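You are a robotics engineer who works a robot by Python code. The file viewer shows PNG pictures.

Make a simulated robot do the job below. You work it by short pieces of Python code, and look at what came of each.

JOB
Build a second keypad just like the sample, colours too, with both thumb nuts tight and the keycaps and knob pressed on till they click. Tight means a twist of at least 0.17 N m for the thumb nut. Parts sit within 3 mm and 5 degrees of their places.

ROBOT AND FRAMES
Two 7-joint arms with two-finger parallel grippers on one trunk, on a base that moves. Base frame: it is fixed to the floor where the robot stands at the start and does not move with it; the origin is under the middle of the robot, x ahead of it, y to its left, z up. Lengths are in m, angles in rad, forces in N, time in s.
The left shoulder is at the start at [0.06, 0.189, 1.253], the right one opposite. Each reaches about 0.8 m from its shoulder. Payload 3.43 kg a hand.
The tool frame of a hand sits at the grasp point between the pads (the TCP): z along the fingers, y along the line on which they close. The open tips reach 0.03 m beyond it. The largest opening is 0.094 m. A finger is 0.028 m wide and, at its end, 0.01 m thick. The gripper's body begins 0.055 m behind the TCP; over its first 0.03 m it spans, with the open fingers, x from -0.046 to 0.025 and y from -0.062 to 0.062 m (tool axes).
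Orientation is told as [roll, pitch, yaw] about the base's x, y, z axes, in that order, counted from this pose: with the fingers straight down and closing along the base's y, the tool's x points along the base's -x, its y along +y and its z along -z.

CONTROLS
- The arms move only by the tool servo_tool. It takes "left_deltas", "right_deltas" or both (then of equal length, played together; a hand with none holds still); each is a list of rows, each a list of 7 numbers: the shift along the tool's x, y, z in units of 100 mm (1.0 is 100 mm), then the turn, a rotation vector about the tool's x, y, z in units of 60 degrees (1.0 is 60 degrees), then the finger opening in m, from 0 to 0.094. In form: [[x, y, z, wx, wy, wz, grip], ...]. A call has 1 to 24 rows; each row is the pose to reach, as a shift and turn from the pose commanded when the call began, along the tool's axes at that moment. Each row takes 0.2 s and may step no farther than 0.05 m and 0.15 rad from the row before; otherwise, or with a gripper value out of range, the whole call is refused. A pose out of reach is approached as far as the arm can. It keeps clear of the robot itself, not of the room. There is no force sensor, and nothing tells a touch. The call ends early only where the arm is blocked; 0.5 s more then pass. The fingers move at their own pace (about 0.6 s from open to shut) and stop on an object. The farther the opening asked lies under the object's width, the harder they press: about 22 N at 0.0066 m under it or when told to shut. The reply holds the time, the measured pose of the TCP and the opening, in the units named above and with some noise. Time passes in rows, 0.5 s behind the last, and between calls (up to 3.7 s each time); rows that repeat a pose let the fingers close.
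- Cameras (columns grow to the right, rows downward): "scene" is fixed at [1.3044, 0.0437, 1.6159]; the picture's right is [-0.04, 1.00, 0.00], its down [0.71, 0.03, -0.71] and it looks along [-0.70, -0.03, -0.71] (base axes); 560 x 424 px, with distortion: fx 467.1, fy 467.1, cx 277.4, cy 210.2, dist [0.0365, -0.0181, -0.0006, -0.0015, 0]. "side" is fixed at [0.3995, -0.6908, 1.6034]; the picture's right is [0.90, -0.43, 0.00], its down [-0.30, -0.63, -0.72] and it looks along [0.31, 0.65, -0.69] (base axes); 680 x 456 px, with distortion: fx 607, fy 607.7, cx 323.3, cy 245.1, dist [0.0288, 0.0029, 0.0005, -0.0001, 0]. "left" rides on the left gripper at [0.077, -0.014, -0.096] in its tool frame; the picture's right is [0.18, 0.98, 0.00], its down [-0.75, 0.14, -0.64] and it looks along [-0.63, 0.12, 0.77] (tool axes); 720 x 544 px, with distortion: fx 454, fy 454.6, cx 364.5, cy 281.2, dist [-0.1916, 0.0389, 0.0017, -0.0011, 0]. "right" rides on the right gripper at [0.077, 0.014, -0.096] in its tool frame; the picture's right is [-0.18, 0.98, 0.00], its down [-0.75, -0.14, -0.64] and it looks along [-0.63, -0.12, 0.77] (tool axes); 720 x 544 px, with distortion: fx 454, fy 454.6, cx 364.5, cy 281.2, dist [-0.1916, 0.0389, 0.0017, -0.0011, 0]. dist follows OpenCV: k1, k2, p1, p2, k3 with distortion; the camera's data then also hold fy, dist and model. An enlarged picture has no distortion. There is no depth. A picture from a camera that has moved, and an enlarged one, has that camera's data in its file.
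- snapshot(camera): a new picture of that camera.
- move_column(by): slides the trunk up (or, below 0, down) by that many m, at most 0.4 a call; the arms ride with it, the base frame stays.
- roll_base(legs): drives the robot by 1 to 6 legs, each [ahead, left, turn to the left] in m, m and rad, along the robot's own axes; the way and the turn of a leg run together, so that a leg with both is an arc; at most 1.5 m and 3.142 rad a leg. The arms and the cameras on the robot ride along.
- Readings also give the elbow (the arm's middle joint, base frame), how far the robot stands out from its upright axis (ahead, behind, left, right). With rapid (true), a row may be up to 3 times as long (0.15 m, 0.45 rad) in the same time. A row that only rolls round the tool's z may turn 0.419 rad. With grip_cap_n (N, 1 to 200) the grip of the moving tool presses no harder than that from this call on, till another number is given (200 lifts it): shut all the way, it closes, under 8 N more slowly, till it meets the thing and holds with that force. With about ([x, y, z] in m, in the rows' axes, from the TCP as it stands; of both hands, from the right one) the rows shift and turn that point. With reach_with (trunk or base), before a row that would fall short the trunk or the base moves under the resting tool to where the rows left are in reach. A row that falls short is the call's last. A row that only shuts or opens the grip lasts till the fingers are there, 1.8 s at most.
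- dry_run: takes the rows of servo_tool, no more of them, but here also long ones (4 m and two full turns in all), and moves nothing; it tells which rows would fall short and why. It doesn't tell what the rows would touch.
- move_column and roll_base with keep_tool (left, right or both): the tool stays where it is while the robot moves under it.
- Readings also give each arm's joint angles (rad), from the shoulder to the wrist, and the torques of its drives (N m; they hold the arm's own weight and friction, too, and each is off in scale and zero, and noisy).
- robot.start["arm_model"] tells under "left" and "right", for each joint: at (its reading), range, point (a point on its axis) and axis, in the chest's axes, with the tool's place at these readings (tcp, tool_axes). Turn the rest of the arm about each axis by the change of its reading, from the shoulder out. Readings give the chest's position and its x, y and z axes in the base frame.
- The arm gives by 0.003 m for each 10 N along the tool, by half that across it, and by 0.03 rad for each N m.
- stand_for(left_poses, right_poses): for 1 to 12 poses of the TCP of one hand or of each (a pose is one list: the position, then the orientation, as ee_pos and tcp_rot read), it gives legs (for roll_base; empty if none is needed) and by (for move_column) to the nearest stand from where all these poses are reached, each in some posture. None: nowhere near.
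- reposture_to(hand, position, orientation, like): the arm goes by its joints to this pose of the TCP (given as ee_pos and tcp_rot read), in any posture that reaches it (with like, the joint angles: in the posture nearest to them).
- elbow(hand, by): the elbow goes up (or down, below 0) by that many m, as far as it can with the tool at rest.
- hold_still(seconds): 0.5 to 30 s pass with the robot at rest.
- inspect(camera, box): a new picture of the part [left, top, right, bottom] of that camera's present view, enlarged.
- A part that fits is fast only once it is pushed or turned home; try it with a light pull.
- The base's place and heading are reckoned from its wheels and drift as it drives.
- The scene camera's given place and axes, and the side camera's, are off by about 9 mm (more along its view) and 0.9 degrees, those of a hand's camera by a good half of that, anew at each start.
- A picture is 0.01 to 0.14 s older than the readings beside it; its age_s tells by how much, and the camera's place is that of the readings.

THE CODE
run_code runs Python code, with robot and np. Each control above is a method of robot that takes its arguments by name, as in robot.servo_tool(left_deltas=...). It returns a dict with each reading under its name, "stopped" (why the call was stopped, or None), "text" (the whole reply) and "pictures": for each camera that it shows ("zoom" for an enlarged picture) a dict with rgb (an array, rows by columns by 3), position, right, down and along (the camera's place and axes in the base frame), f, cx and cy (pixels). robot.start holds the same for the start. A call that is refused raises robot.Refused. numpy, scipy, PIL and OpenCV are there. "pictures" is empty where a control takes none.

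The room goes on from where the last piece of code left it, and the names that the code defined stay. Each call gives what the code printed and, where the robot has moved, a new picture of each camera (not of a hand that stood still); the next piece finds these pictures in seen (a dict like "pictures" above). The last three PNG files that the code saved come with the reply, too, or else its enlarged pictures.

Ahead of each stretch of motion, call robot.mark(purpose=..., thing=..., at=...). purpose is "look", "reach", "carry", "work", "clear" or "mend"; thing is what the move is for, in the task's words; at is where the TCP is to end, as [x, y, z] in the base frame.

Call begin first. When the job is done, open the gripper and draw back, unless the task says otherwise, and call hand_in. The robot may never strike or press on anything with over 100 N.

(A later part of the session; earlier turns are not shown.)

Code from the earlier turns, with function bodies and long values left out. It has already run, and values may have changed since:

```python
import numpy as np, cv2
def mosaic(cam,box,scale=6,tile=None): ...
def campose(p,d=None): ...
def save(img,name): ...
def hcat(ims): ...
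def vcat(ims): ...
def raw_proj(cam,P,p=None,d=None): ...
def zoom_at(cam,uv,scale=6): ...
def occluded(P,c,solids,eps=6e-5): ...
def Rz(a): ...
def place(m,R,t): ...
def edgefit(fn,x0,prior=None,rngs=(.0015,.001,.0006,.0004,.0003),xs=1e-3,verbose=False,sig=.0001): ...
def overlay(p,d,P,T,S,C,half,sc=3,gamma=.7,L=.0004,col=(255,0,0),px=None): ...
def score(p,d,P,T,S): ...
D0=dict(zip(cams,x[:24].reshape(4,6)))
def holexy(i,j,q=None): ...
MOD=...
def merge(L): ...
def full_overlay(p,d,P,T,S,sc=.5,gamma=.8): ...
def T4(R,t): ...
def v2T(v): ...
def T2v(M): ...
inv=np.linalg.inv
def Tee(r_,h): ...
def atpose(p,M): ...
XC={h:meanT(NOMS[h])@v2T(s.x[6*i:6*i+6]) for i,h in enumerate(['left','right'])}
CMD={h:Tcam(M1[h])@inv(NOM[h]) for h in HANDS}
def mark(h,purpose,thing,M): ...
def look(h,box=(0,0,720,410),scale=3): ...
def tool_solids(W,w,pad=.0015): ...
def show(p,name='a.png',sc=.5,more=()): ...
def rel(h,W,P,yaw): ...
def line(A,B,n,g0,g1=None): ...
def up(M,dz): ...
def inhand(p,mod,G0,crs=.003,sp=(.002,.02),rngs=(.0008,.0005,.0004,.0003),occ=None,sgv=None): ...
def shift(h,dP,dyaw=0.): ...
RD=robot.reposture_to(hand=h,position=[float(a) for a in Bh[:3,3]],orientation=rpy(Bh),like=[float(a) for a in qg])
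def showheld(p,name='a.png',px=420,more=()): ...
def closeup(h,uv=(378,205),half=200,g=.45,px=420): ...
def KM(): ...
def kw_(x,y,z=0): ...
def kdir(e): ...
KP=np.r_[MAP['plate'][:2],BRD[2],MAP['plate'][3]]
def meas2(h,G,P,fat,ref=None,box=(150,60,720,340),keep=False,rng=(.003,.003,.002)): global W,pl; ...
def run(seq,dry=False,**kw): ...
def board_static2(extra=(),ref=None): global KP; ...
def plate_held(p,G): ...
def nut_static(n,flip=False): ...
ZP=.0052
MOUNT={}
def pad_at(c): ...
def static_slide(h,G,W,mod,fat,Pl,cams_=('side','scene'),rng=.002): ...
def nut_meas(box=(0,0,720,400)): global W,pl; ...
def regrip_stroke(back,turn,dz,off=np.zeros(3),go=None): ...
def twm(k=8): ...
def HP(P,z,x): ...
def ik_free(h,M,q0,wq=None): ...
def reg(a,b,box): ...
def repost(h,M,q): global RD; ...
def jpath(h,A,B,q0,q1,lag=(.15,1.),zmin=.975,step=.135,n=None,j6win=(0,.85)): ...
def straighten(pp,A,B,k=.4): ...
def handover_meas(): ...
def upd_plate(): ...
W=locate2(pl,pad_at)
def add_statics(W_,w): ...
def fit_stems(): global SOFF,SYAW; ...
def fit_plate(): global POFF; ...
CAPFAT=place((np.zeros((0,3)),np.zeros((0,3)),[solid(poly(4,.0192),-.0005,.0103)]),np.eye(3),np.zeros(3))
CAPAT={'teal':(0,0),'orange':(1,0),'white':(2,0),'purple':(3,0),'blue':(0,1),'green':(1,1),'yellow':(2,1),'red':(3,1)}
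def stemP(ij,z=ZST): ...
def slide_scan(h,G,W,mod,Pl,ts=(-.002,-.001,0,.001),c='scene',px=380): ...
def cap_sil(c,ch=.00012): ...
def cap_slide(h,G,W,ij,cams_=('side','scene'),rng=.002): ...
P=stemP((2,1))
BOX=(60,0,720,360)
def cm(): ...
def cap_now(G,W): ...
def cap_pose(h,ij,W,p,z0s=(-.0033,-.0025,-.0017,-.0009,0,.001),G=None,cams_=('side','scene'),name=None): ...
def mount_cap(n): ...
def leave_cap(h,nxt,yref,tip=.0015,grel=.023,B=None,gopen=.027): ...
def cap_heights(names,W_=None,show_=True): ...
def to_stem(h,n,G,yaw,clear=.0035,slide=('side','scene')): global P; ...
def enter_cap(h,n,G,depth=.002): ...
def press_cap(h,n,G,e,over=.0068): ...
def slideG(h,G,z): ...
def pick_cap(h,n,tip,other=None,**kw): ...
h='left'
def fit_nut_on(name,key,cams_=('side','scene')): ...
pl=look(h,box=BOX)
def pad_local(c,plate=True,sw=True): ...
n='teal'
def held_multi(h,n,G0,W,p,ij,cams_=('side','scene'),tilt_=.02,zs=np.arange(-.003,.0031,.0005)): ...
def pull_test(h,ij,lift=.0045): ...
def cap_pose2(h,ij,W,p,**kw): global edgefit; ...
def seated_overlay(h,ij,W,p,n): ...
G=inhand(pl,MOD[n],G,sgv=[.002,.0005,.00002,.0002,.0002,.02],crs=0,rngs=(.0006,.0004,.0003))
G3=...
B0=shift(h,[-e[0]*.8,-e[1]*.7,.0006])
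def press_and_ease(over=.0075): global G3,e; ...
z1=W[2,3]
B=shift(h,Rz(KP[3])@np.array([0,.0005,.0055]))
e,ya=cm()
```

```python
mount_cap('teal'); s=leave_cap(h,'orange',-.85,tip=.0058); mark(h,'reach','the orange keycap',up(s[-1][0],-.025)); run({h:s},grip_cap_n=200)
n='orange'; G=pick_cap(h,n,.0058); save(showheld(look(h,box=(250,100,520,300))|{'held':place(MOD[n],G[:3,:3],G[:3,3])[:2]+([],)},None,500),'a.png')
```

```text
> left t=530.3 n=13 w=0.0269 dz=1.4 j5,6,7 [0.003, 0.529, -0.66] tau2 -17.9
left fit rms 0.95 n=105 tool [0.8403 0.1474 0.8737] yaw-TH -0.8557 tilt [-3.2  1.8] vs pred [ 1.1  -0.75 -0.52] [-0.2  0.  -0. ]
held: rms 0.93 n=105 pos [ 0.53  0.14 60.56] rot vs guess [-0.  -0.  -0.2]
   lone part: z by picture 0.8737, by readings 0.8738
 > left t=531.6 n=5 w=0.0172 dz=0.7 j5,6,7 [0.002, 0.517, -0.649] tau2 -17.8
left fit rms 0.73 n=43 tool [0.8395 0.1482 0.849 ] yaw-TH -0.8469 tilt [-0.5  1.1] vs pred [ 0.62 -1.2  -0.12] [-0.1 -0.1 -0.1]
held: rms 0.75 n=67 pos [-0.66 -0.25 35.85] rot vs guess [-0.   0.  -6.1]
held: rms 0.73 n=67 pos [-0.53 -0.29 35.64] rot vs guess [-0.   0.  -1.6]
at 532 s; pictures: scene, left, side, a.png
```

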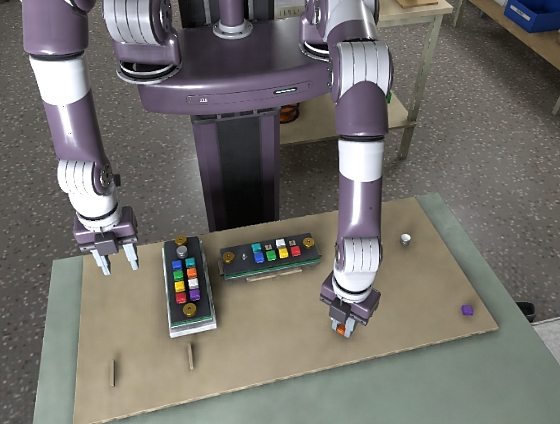

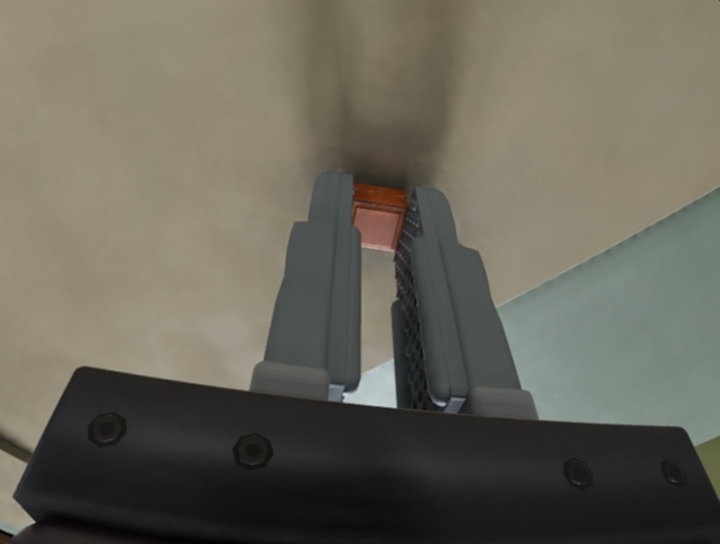

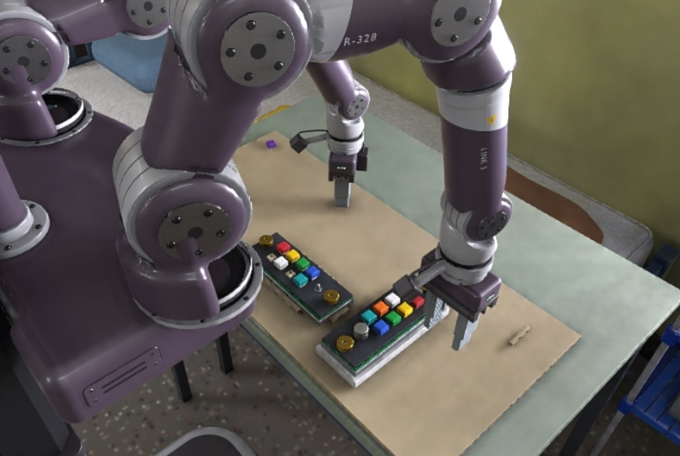

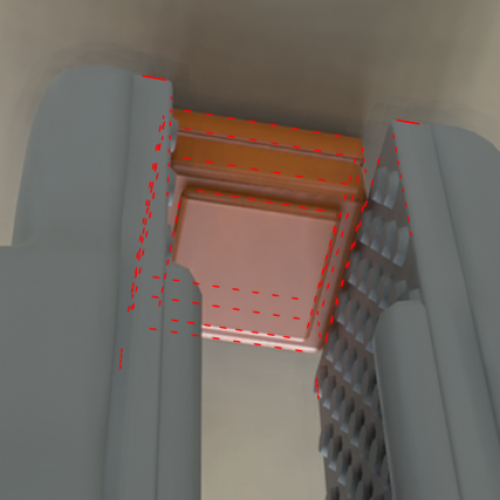

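```python
ims=board_static2([],ref=pad_at); upd_plate()
def caps_fit(names,frame,local,boxes,S=(),label=''):
    """x,y,z,yaw of each cap from both fixed cameras; frame: 4x4 of the plate top; local: name -> xy"""
    ps={c:mosaic(c,b) for c,b in boxes.items()}; R,t=frame[:3,:3],frame[:3,3]; res={}; sol=sum([place(place(MOD['yellow'],np.eye(3),np.r_[local[k],.0032]),R,t)[2] for k in names],[])+list(S); allP={c:[] for c in ps}
    for nm in names:
        Z=[]
        for c,p in ps.items():
            cp=campose(p,D0[c])[1]; m=place(place(MOD['yellow'],np.eye(3),np.r_[local[nm],.0032]),R,t); v=~occluded(m[0],cp,sol); Z.append((c,p,MOD['yellow'][0][v],MOD['yellow'][1][v]))
        fn=lambda x:[(p,D0[c],*place(place((P_,T_,[]),Rz(x[3]),np.r_[local[nm]+x[:2],x[2]]),R,t)) for c,p,P_,T_ in Z]
        x=edgefit(fn,np.array([0,0,.0032,0]),lambda x:x/np.array([.01,.01,.01,1]),rngs=(.0007,.0005,.0004)); res[nm]=x
        print(label,'%-7s'%nm,'dx,dy,foot over plate, yaw',np.round(x*1e3,2),'rms %.2f'%edgefit.last['rms'],edgefit.last['n'])
        for (c,*_),f in zip(Z,fn(x)): allP[c].append(f[2:4]+([],))
    return res,[full_overlay(p,D0[c],*merge(allP[c])[:2],[],sc=1,gamma=.7) for c,p in ps.items()]
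done=[k for k in CAPAT if k in MOUNT]
res,ims=caps_fit(done,KM()@T4(np.eye(3),[0,0,ZP]),{k:holexy(*CAPAT[k])[:2] for k in done},{'side':[255,228,345,305],'scene':[235,225,315,275]},label='mine')
save(hcat(ims),'a.png')
```

```text
board moved (u,v,yaw) [ 0.12 -0.02] 0.0 rms 1.15 KP [ 0.6439 -0.1959  0.8315] -1.579864825903153
mine teal    dx,dy,foot over plate, yaw [-0.1   0.06  3.37 -1.82] rms 1.19 [99, 94]
mine white   dx,dy,foot over plate, yaw [0.06 0.11 3.14 1.94] rms 1.14 [97, 92]
mine blue    dx,dy,foot over plate, yaw [-0.22 -0.04  3.27 -5.44] rms 1.11 [97, 92]
mine green   dx,dy,foot over plate, yaw [0.18 0.24 3.28 2.79] rms 1.12 [97, 94]
mine yellow  dx,dy,foot over plate, yaw [ 0.09 -0.23  3.17  1.71] rms 1.14 [97, 96]
mine red     dx,dy,foot over plate, yaw [ 0.15  0.29  3.3  -9.08] rms 1.13 [97, 96]
at 532 s; pictures: a.png
```

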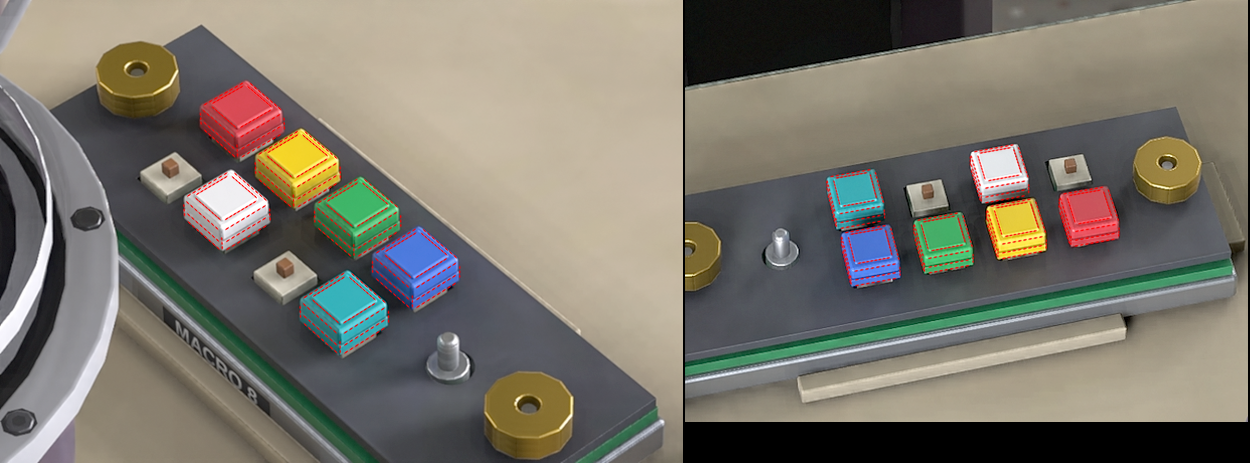

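```python
def upd_caps(res):
    for k,x in res.items(): MOUNT[k]=(MOD[k],x[3],np.r_[holexy(*CAPAT[k])[:2]+x[:2],ZP+.0032+.5*(x[2]-.0032)],CAPAT[k])
upd_caps(res)
G,im=to_stem(h,n,G,KP[3],clear=.004,slide=('side',)); Gt,im2=held_multi(h,n,G,W,pl,CAPAT[n],cams_=('side',)); save(hcat([im,im2]),'a.png'); show(pl,'b.png')
```

```text
> left t=534.4 n=11 w=0.0172 dz=1.7 j5,6,7 [0.08, -0.002, -1.009] tau2 -12.7
left rms 0.92 n=460 yaw -1.5895 tilt [-3.4 -3.9] vs pred [ 0.6 -1.5  0.1]
   part vs target [ 1.52 -0.51  3.69] yaw -2.0 mrad
held: rms 0.64 n=67 pos [-0.48 -0.15 35.49] rot vs guess [ 0.  -0.  -1.8]
   statics: slide 0.33 [25] rms 1.40 grip [-0.65 -0.11 35.77] scores [6. 7. 8. 8. 6.]
   over the stem [ 1.55 -0.35  3.7 ]
held: rms 0.61 n=68 pos [-0.56 -0.11 35.63] rot vs guess [ 0.  -0.  -0.3]
G [-0.56 -0.11 35.63] vs stem [[0.92, -0.47, 4.7], [1.54, -0.33, 3.7], [2.17, -0.19, 2.7]]
at 534 s; pictures: scene, left, side, a.png, b.png
```

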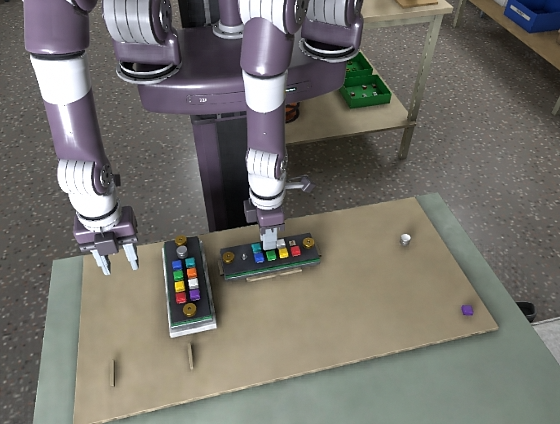

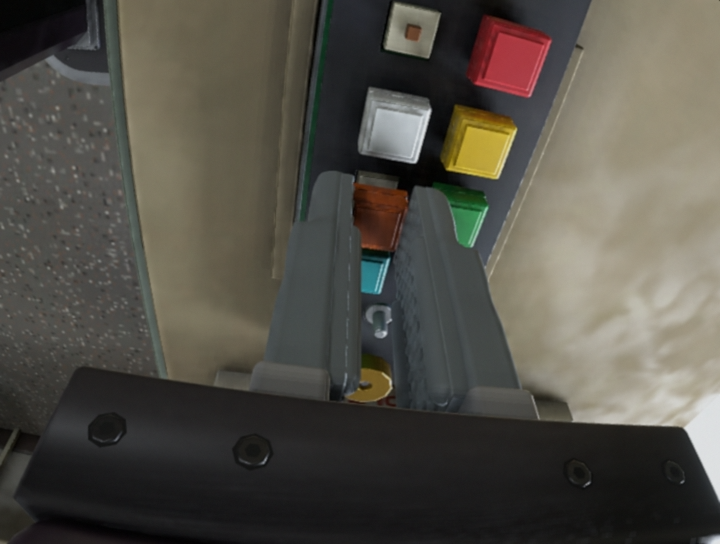

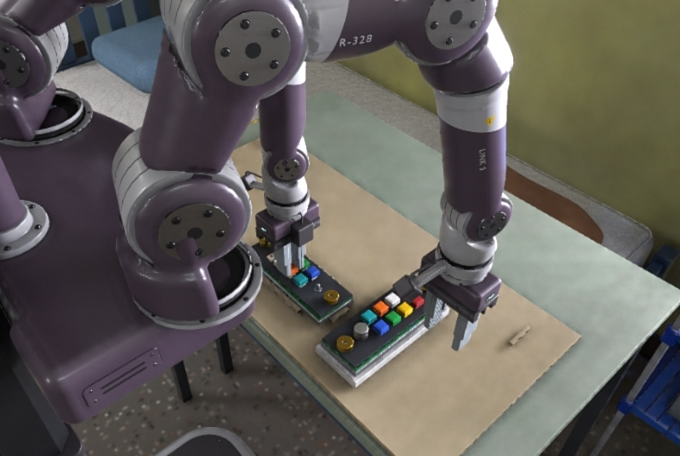

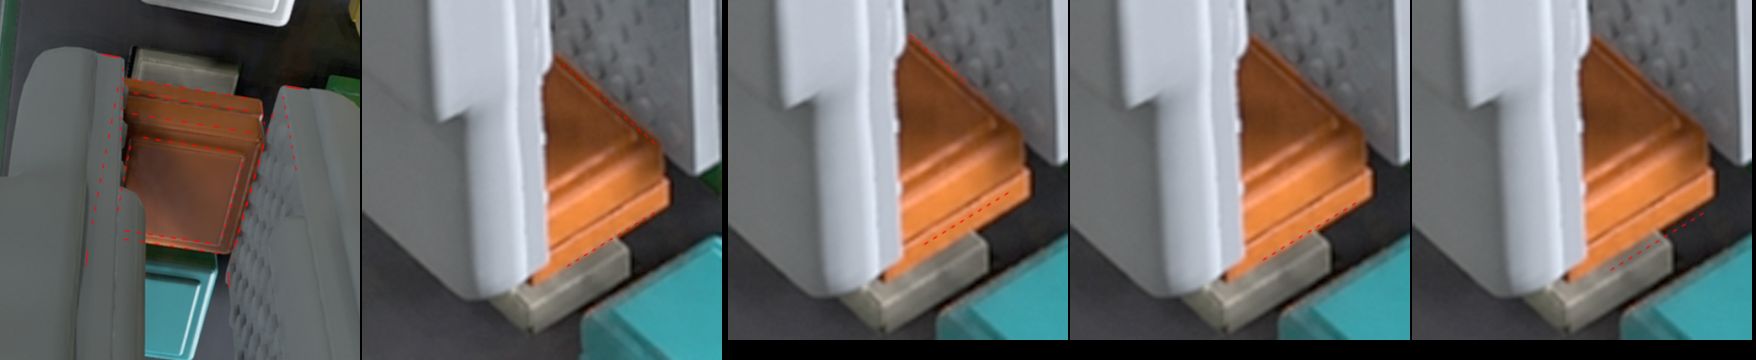

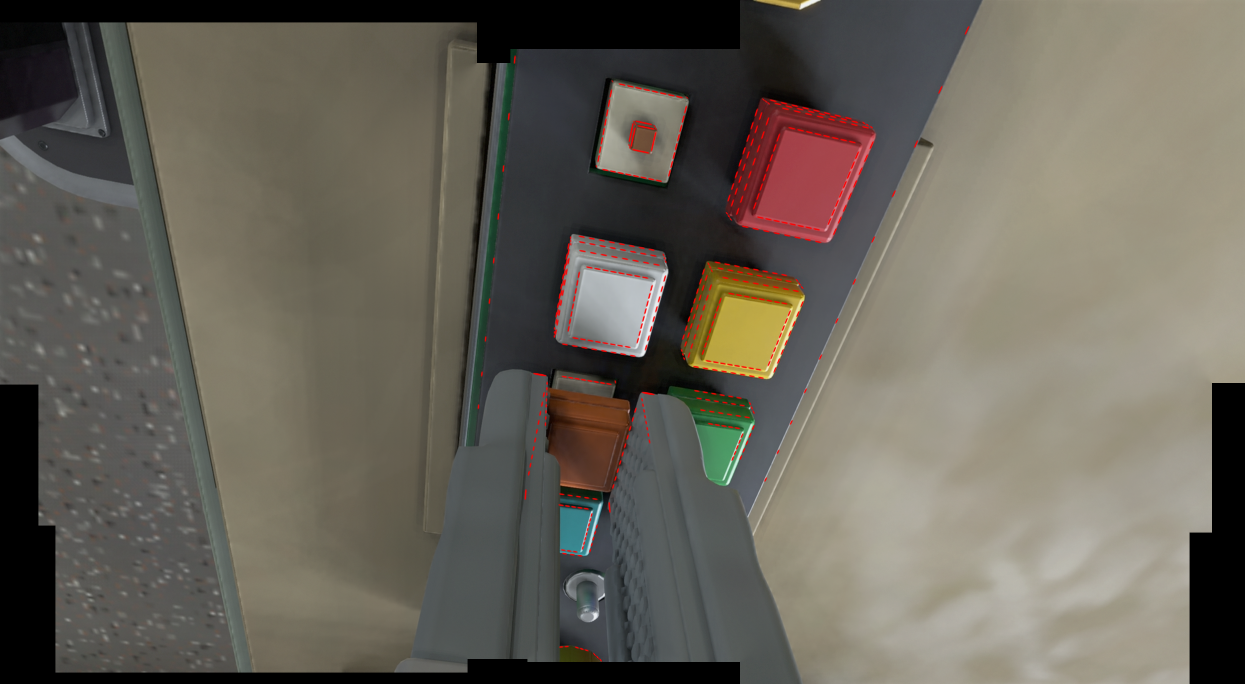

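```python
G=slideG(h,Gt,.0357); P=stemP(CAPAT[n])+Rz(KP[3])@np.array([0,-.00015,0]); e=(W@G)[:3,3]-P
B=shift(h,[-e[0],-e[1],.0012-e[2]]); run({h:line(CMD[h],B,2,.008)}); e,ya=cm()
k_=.7 if np.abs(e[:2]).max()>.0004 else .3
B0=shift(h,[-e[0]*k_,-e[1]*k_,0]); B=shift(h,[-e[0]*k_,-e[1]*k_,-.003-e[2]]); run({h:[(B0,.008)]+line(B0,B,3,.008)}); e,ya=cm(); print(RD[h+'_joint torques'])
G3=inhand(pl,MOD[n],G,sgv=[.0002,.0003,.002,.0002,.02,.02],crs=0); print(np.round(kdir((W@G3)[:3,3]-P)*1e3,2)); save(seated_overlay(h,CAPAT[n],W,pl,n),'a.png')
```

```text
> left t=535.4 n=2 w=0.0172 dz=1.2 j5,6,7 [0.08, 0.003, -1.018] tau2 -13.3
left rms 0.92 n=450 yaw -1.5895 tilt [-2.3 -2. ] vs pred [ 0.3 -0.6  0.4]
   part vs target [-1.44  0.24  0.7 ] yaw 0.1 mrad
 > left t=536.3 n=4 w=0.0172 dz=-0.6 j5,6,7 [0.094, 0.009, -1.03] tau2 -11.2
left rms 0.97 n=440 yaw -1.5871 tilt [-3.4 -6.7] vs pred [-0.4 -0.1 -0.2]
   part vs target [-0.17  0.47 -1.2 ] yaw 2.4 mrad
[1.17, -11.22, -5.47, -1.33, 0.12, -0.2, -0.02]
held: rms 0.74 n=68 pos [-0.58 -0.14 35.6 ] rot vs guess [-0.  -1.8  4.4]
[-0.2   0.43 -1.09]
at 536 s; pictures: scene, left, side, a.png
```

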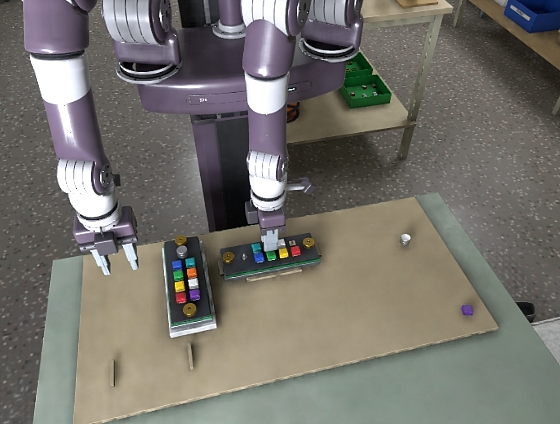

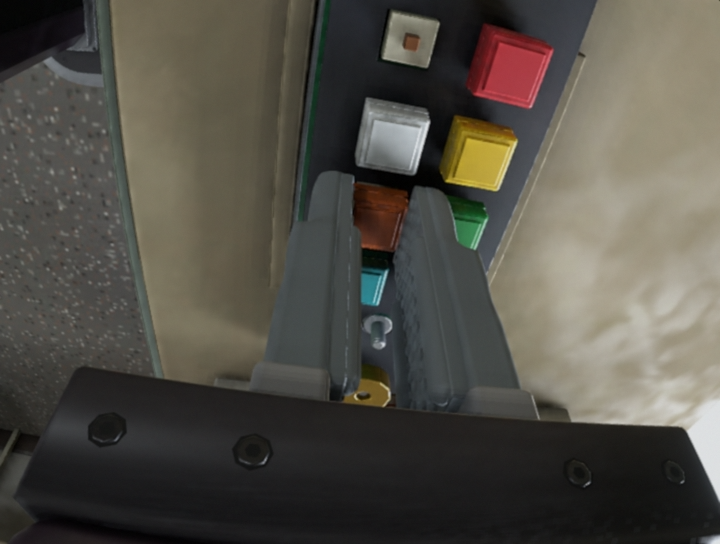

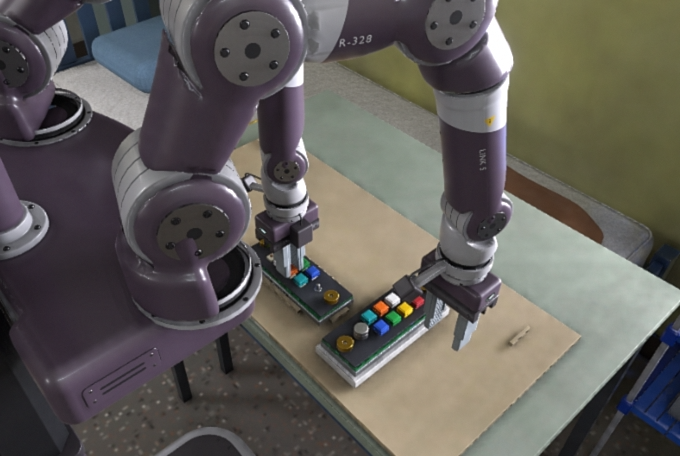

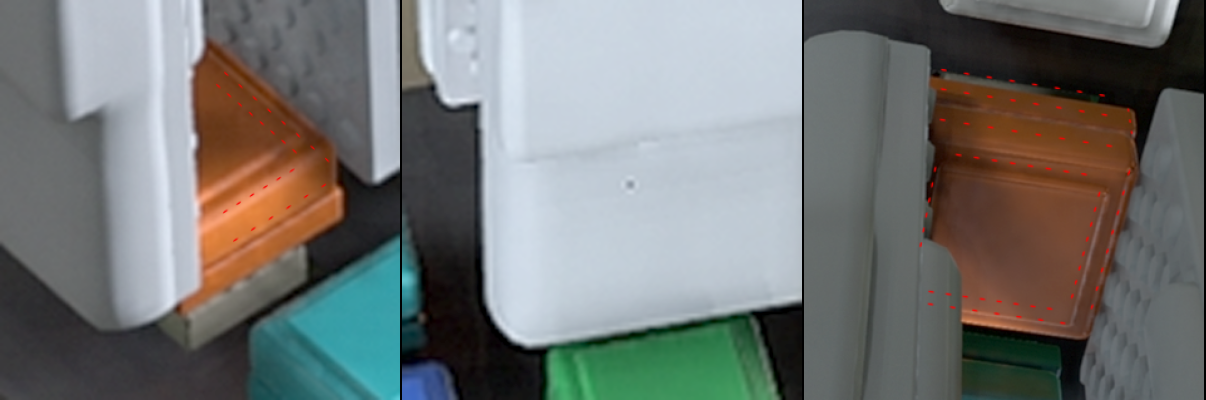

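```python
B=shift(h,Rz(KP[3])@np.array([.0001,-.0009,.0003])); run({h:[(B,.008),(B,.008)]}); e,ya=cm(); print(RD[h+'_joint torques'])
G3=inhand(pl,MOD[n],G,sgv=[.0002,.0003,.002,.0002,.02,.02],crs=0); print(np.round(kdir((W@G3)[:3,3]-P)*1e3,2)); save(seated_overlay(h,CAPAT[n],W,pl,n),'a.png')
```

```text
> left t=536.7 n=2 w=0.0171 dz=-0.3 j5,6,7 [0.094, 0.01, -1.031] tau2 -11.5
left rms 0.96 n=439 yaw -1.5869 tilt [-2.9 -5.9] vs pred [-0.5 -0.2 -0.3]
   part vs target [-0.19  0.56 -1.3 ] yaw 2.7 mrad
[0.9, -11.48, -5.35, -1.45, 0.21, -0.16, -0.04]
held: rms 0.78 n=68 pos [-0.56 -0.15 35.56] rot vs guess [-0.  -1.8  3.9]
[-0.24  0.51 -1.15]
at 537 s; pictures: scene, side, a.png
```

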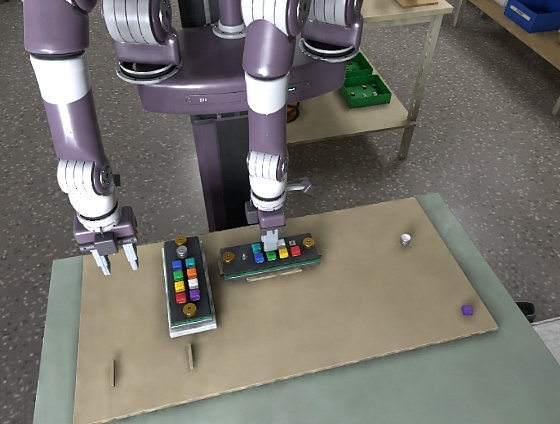

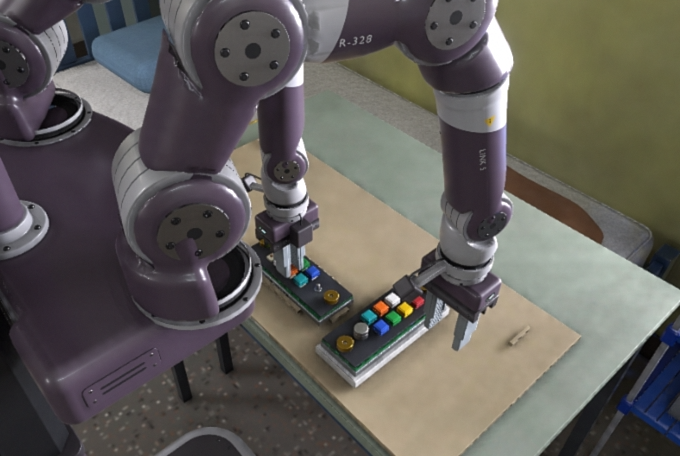

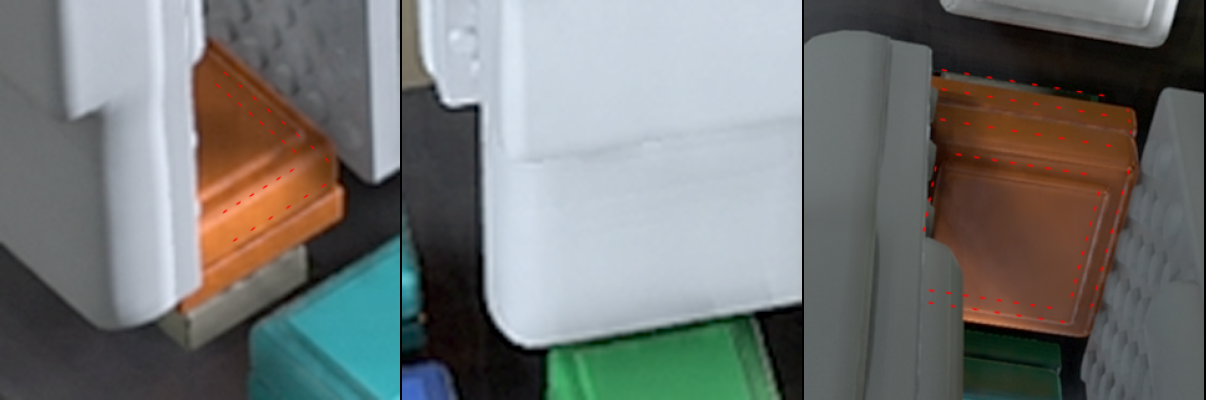

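```python
B=shift(h,Rz(KP[3])@np.array([0,.0006,.0008])); B2=up(B,.0075)
mark(h,'work','let the orange keycap drop onto its stem, then press it with the closed fingertips',B2)
run({h:[(B,.008),(B,.0205)]+line(B,B2,2,.0205)}); e,ya=cm()
x,im=cap_pose(h,CAPAT[n],W,pl,cams_=('side',)); save(im,'a.png'); print('tips over stem top %.2f'%((W[2,3]-.0294-P[2])*1e3),np.round(kdir(W[:3,3]-P)*1e3,2))
```

```text
> left t=537.9 n=4 w=0.0200 dz=0.7 j5,6,7 [0.089, 0.014, -1.016] tau2 -12.6
left rms 1.01 n=464 yaw -1.5857 tilt [-4.6 -5.4] vs pred [-1.  -1.3 -0.8]
   part vs target [-0.71 -0.52  6.72] yaw 3.9 mrad
    [([0.4, -0.0, -3.3], 5.6), ([-0.0, -0.0, -2.5], 6.9), ([-0.5, -0.3, -1.7], 7.0), ([-0.9, -0.4, -0.9], 6.5), ([-1.5, -0.4, 0.0], 6.1), ([-2.1, -0.6, 1.0], 5.9)]
   cap foot vs stem top [-0.39 -0.29 -1.84] rms 1.21 [56, 93]
tips over stem top 13.02 [-1.53 -0.56 42.42]
at 538 s; pictures: scene, left, side, a.png
```

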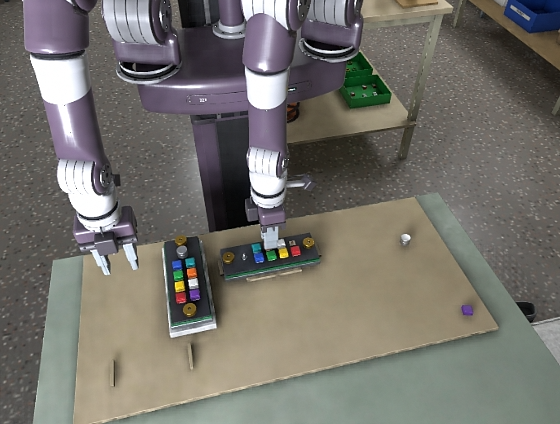

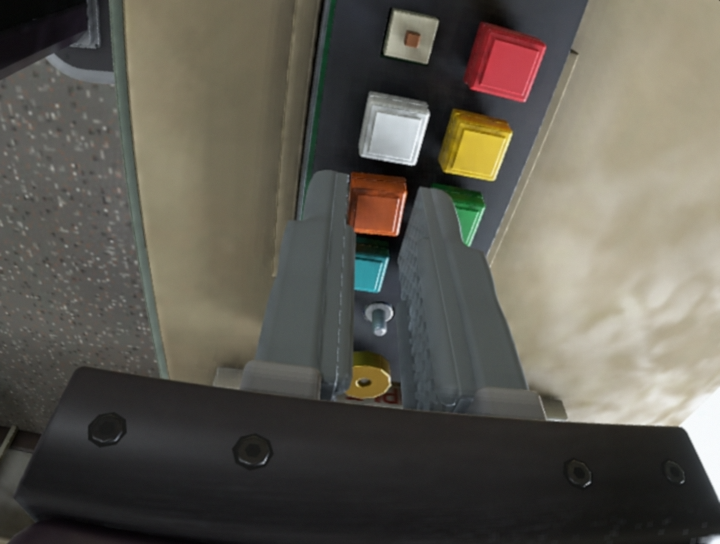

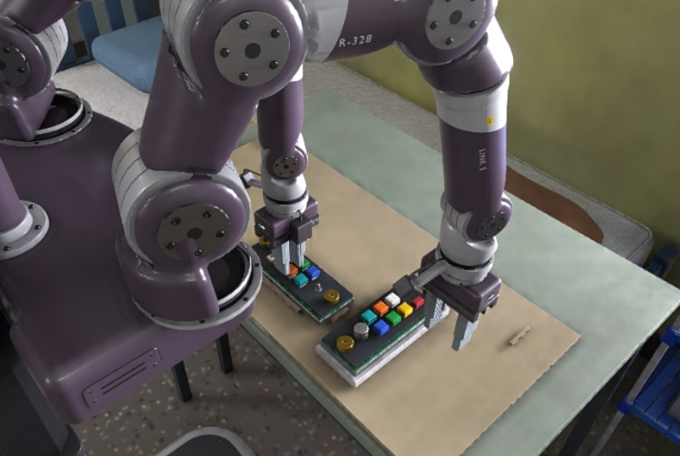

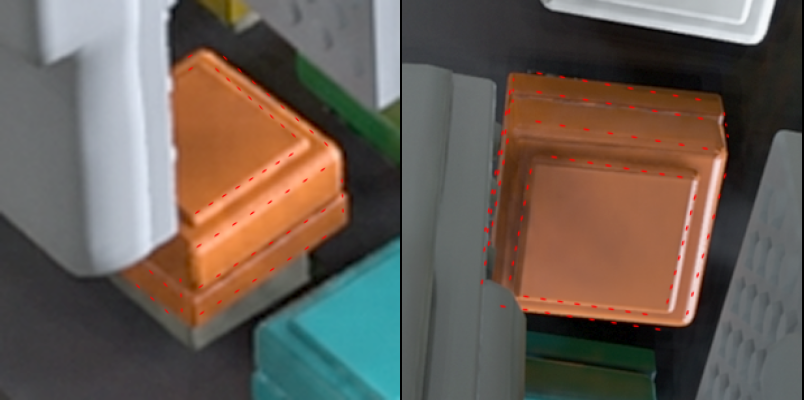

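```python
def cap_full(h,n,W,p,x0,cams_=('side','scene')):
    ij=CAPAT[n]; S=tool_solids(W,RD[h+'_width']+.001,.0005); P_=stemP(ij); Z=[]; M0=T4(Rz(KP[3]),P_); m0=place(MOD[n],Rz(KP[3]),P_+Rz(KP[3])@x0[:3])
    for c in cams_:
        z=zoom_at(c,raw_proj(c,kw_(*holexy(*ij)[:2],.014),d=D0[c])[0]); cp=campose(z,D0[c])[1]; kp=pad_at(cp)
        xp=edgefit(lambda x:[(z,D0[c],kp[0]+np.r_[x,0],kp[1],list(kp[2])+S+m0[2])],np.zeros(2),lambda x:x/.001,rngs=(.001,.0006,.0004))
        v=~occluded(m0[0],cp,S+list(kp[2])+m0[2]); Z.append((z,D0[c],np.r_[xp,0],v))
    q=atpose(p,W@XC[h]); Z.append((q,None,np.zeros(3),~occluded(m0[0],q['position'],tool_solids(W,RD[h+'_width']+.0016,0)+list(pad_at(q['position'])[2])+m0[2]))); Z=[z for z in Z if z[3].sum()>5]
    def fn(x): M=M0@v2T(x); return [(z,d,*place((MOD[n][0][v],MOD[n][1][v],[]),M[:3,:3],M[:3,3]+o)) for z,d,o,v in Z]
    best=max((sum(score(*f) for f in fn(np.r_[x0[:3],0,0,a])),a) for a in np.arange(-.14,.141,.02))
    x=edgefit(fn,np.r_[x0[:3],0,0,best[1]],lambda x:x/np.array([.01,.01,.01,.1,.1,1]),rngs=(.0007,.0005,.0004,.0003)); print('   cap pose mm',np.round(x[:3]*1e3,2),'deg',np.round(np.degrees(x[3:]),1),'rms %.2f'%edgefit.last['rms'],edgefit.last['n'])
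    return x,hcat([overlay(*f,P_+[0,0,.002],.017,px=450,L=.0002) for f in fn(x)])
x,im=cap_full(h,n,W,pl,np.array([-.0003,-.0002,-.0018])); save(im,'a.png')
```

```text
cap pose mm [-0.43 -0.08 -2.09] deg [1.  2.6 4.5] rms 0.96 [60, 96]
at 538 s; pictures: a.png
```

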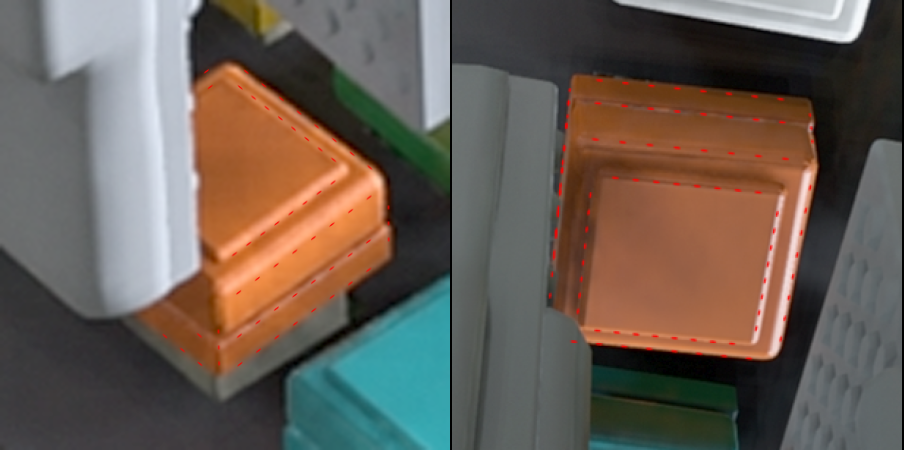

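```python
P=stemP(CAPAT[n]); Tt=P+Rz(KP[3])@np.array([-.0001,-.0001,.0064+.0294]); B=rel(h,W,Tt,KP[3]+.003)
mark(h,'work','square the orange keycap on its stem and press it on till it clicks',B)
run({h:line(CMD[h],B,3,.016)+[(B,.016)]}); meas2(h,G,P,CAPFAT,ref=pad_at,box=BOX); print('tips over stem top %.2f'%((W[2,3]-.0294-P[2])*1e3),np.round(kdir(W[:3,3]-P)*1e3,2))
x,im=cap_full(h,n,W,pl,x,cams_=('side',)); save(im,'a.png')
```

```text
> left t=538.9 n=4 w=0.0161 dz=1.8 j5,6,7 [0.086, 0.01, -1.009] tau2 -12.6
left rms 0.95 n=439 yaw -1.5827 tilt [-2.3 -1.9] vs pred [ 0.9 -1.6  0.3]
   part vs target [ 1.1  -0.34 -0.75] yaw 6.8 mrad
tips over stem top 5.55 [ 0.4  -0.28 34.95]
   cap pose mm [-0.56  0.16 -2.15] deg [ 4.   0.7 -1.2] rms 1.21 [30, 50]
at 539 s; pictures: scene, left, side, a.png
```

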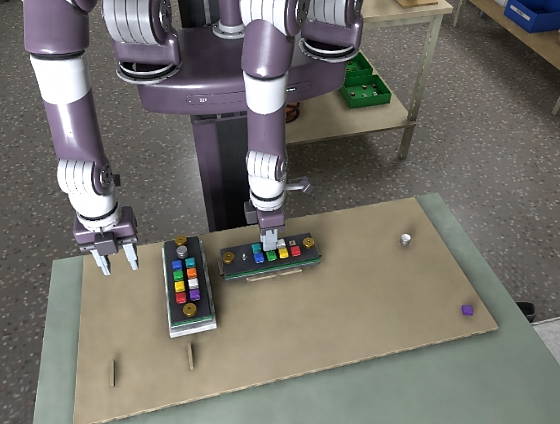

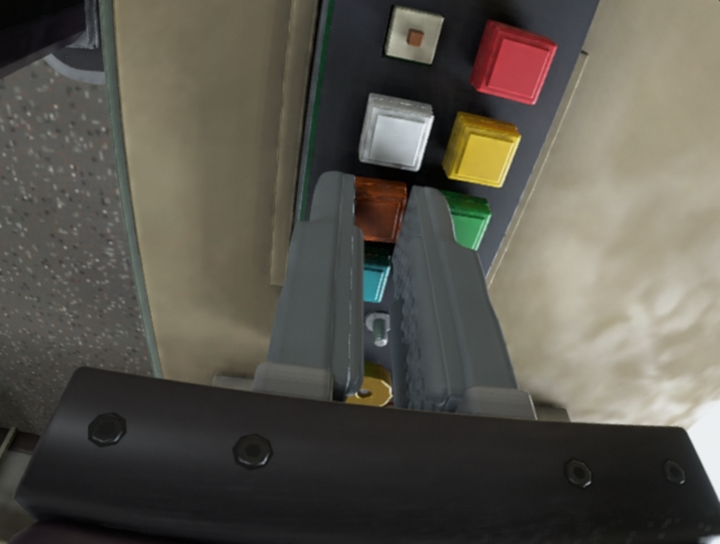

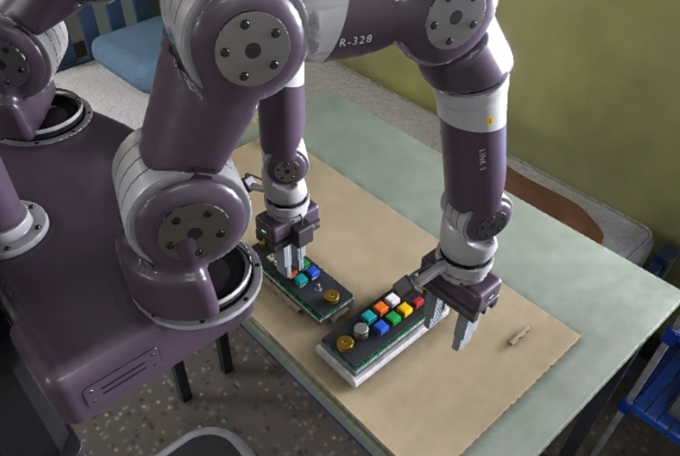

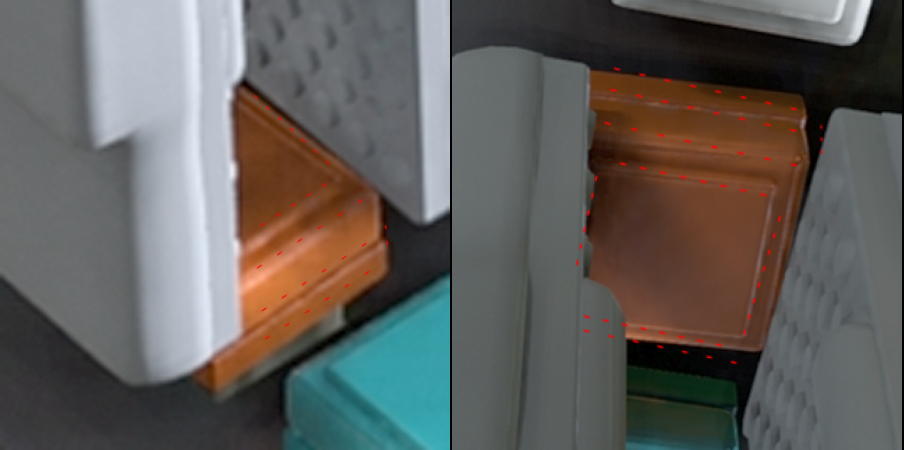

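```python
C=CMD[h]; run({h:[(C,.008)]},grip_cap_n=8); meas2(h,G,P,CAPFAT,ref=pad_at,box=BOX); print('tips over stem top %.2f'%((W[2,3]-.0294-P[2])*1e3),np.round(kdir(W[:3,3]-P)*1e3,2))
x,im=cap_full(h,n,W,pl,np.array([0,0,-.0028]),cams_=('side',)); save(hcat([im,closeup(h,px=450,g=.6)]),'a.png')
```

```text
> left t=539.8 n=1 w=0.0137 dz=1.9 j5,6,7 [0.082, 0.016, -1.002] tau2 -13.1
left rms 0.93 n=431 yaw -1.5797 tilt [-0.6  2.7] vs pred [ 0.7 -1.2 -0. ]
   part vs target [ 0.96 -0.21 -0.62] yaw 9.9 mrad
tips over stem top 5.68 [ 0.36 -0.01 35.08]
   cap pose mm [-0.79  0.19 -2.43] deg [-0.1  2.9 -0.1] rms 0.98 [28, 48]
at 540 s; pictures: scene, side, a.png
```

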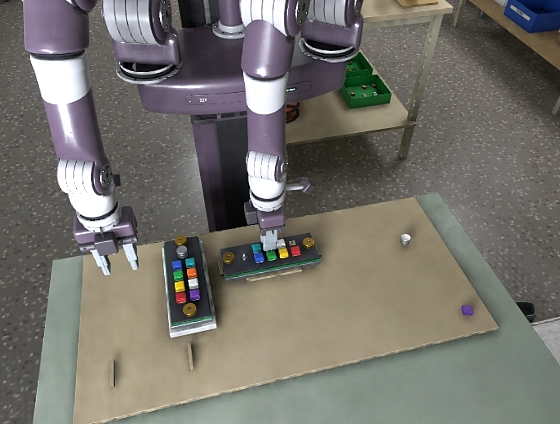

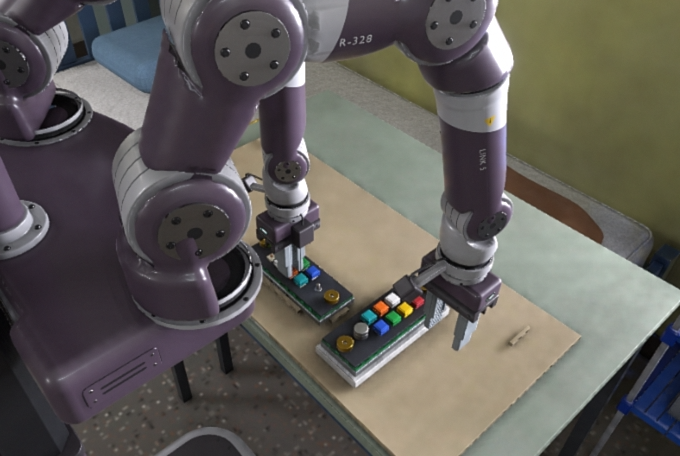

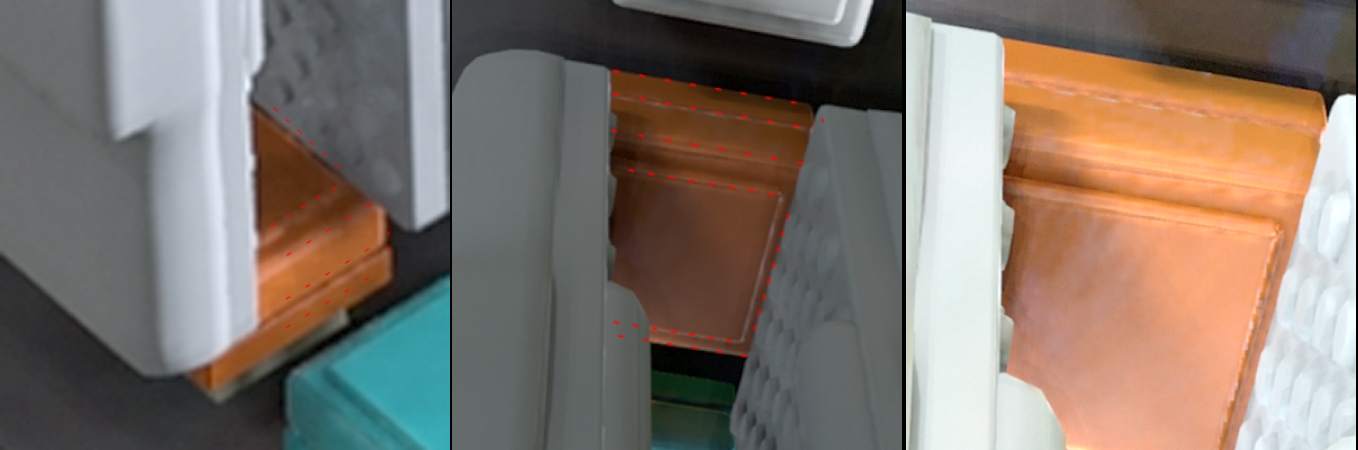

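```python
def tipz(): return (W[2,3]-.0294-P[2])*1e3
def shoulder_press():
    B=shift(h,[0,0,-(tipz()-5.0)*1e-3-.0075]); run({h:line(CMD[h],B,3,.008)+[(B,.008)]}); meas2(h,G,P,CAPFAT,ref=pad_at,box=BOX); print('tips %.2f'%tipz(),np.round(kdir(W[:3,3]-P)*1e3,2),RD[h+'_joint torques'])
    x,im=cap_full(h,n,W,pl,np.array([0,0,-.0032]),cams_=('side',))
    dz=-T2v(inv(CMD[h])@Tee(RD,h))[2]; Cn=shift(h,[0,0,dz-.0008]); run({h:line(CMD[h],Cn,3,.008)+[(Cn,.008)]},grip_cap_n=3); meas2(h,G,P,CAPFAT,ref=pad_at,box=BOX); print('tips %.2f'%tipz(),RD[h+'_joint torques'])
    return im
im=shoulder_press(); save(vcat([im,seated_overlay(h,CAPAT[n],W,pl,n)]),'a.png')
```

```text
> left t=540.8 n=4 w=0.0137 dz=-7.7 j5,6,7 [0.082, 0.026, -1.0] tau2 -7.2
left rms 0.99 n=441 yaw -1.5782 tilt [-2.2  3. ] vs pred [ 0.6 -0.3 -0.9]
   part vs target [ 1.88 -0.05 -1.07] yaw 11.3 mrad
tips 5.23 [ 1.23  0.17 34.63] [1.08, -7.23, -2.72, -2.42, 0.21, -0.74, -0.11]
   cap pose mm [ 0.02  0.19 -3.56] deg [1.5 0.4 1.4] rms 0.97 [26, 50]
 > left t=541.7 n=4 w=0.0140 dz=-0.9 j5,6,7 [0.068, 0.033, -0.991] tau2 -11.8
left rms 0.93 n=439 yaw -1.5806 tilt [-3.6  1.2] vs pred [ 0.6 -0.6 -0.1]
   part vs target [ 0.28  0.27 -0.44] yaw 9.0 mrad
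tips 5.85 [1.44, -11.78, -6.26, -2.22, 0.12, -0.7, -0.06]
at 542 s; pictures: scene, side, a.png
```

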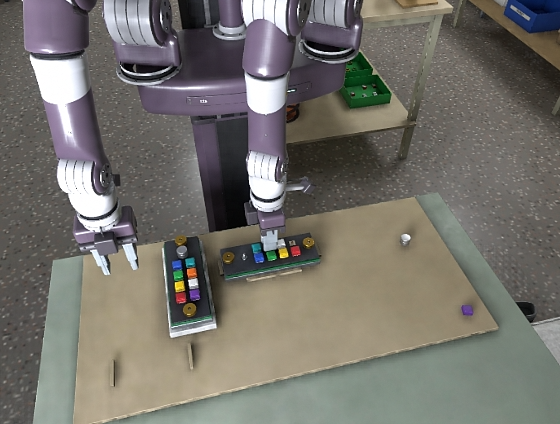

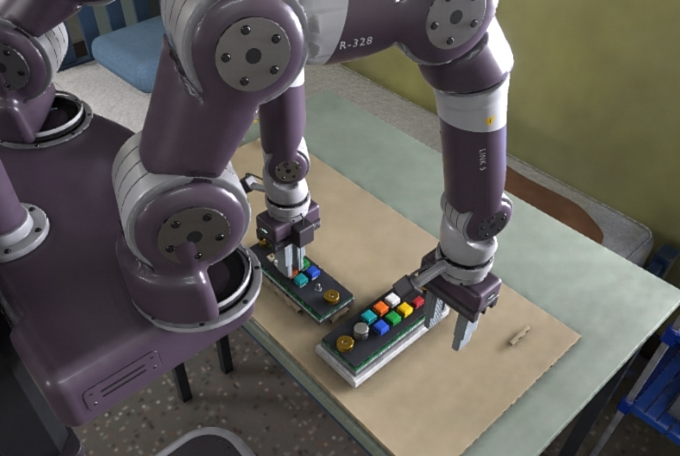

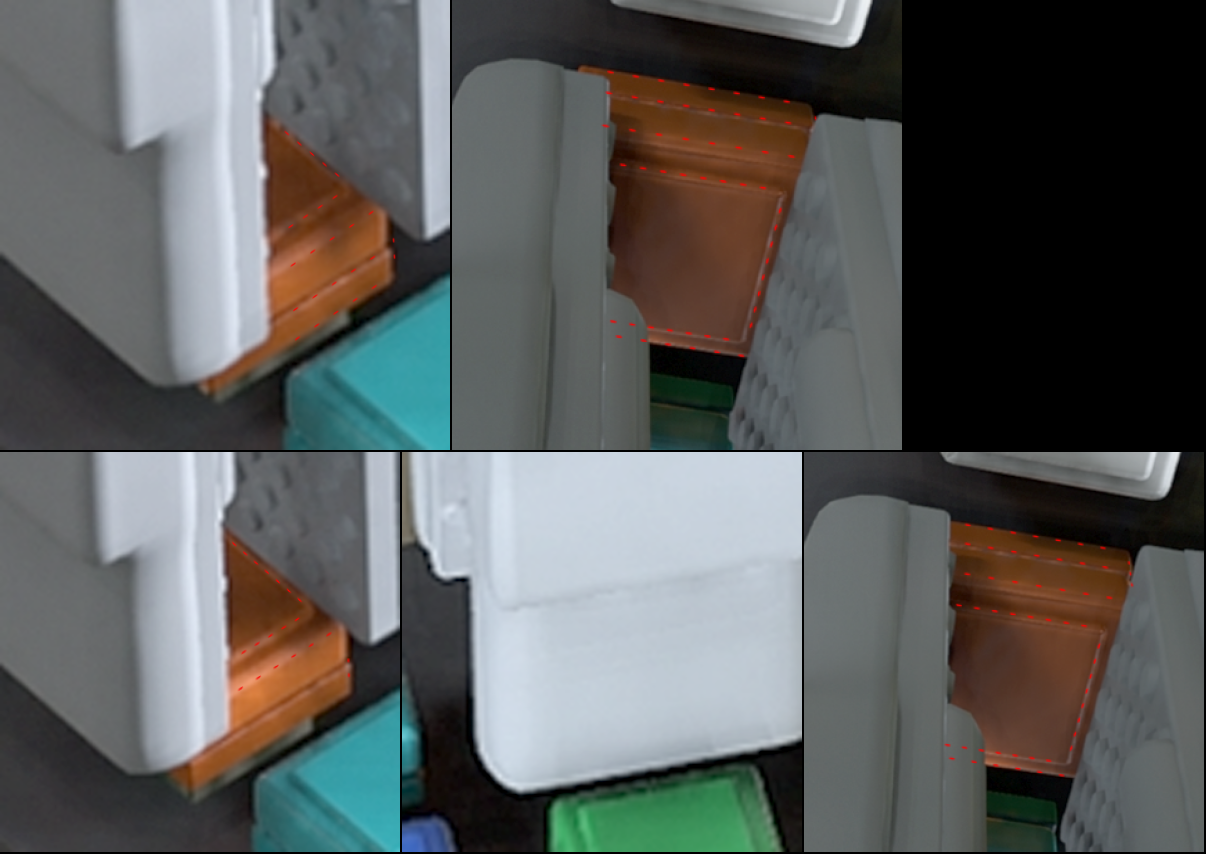

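```python
def slow_pull(lift=.0055):
    z1=W[2,3]; B=shift(h,[0,0,lift]); run({h:[(M,.008) for M in [CMD[h]@v2T(T2v(inv(CMD[h])@B)*t) for t in (.25,.5,.75,1)]]}); meas2(h,G,P,CAPFAT,ref=pad_at,box=BOX); print('rose %.2f'%((W[2,3]-z1)*1e3),RD[h+'_joint torques'])
mark(h,'work','try the orange keycap with a light pull',up(CMD[h],.0055)); slow_pull(); save(seated_overlay(h,CAPAT[n],W,pl,n),'a.png')
```

```text
> left t=543.0 n=4 w=0.0090 dz=0.9 j5,6,7 [0.04, 0.028, -0.96] tau2 -12.5
left rms 0.95 n=424 yaw -1.5791 tilt [-2.9  0.5] vs pred [-0.1 -1.   0.4]
   part vs target [0.26 0.7  3.82] yaw 10.5 mrad
rose 4.26 [0.86, -12.54, -5.86, -1.81, 0.2, -0.12, -0.09]
at 543 s; pictures: scene, left, side, a.png
```

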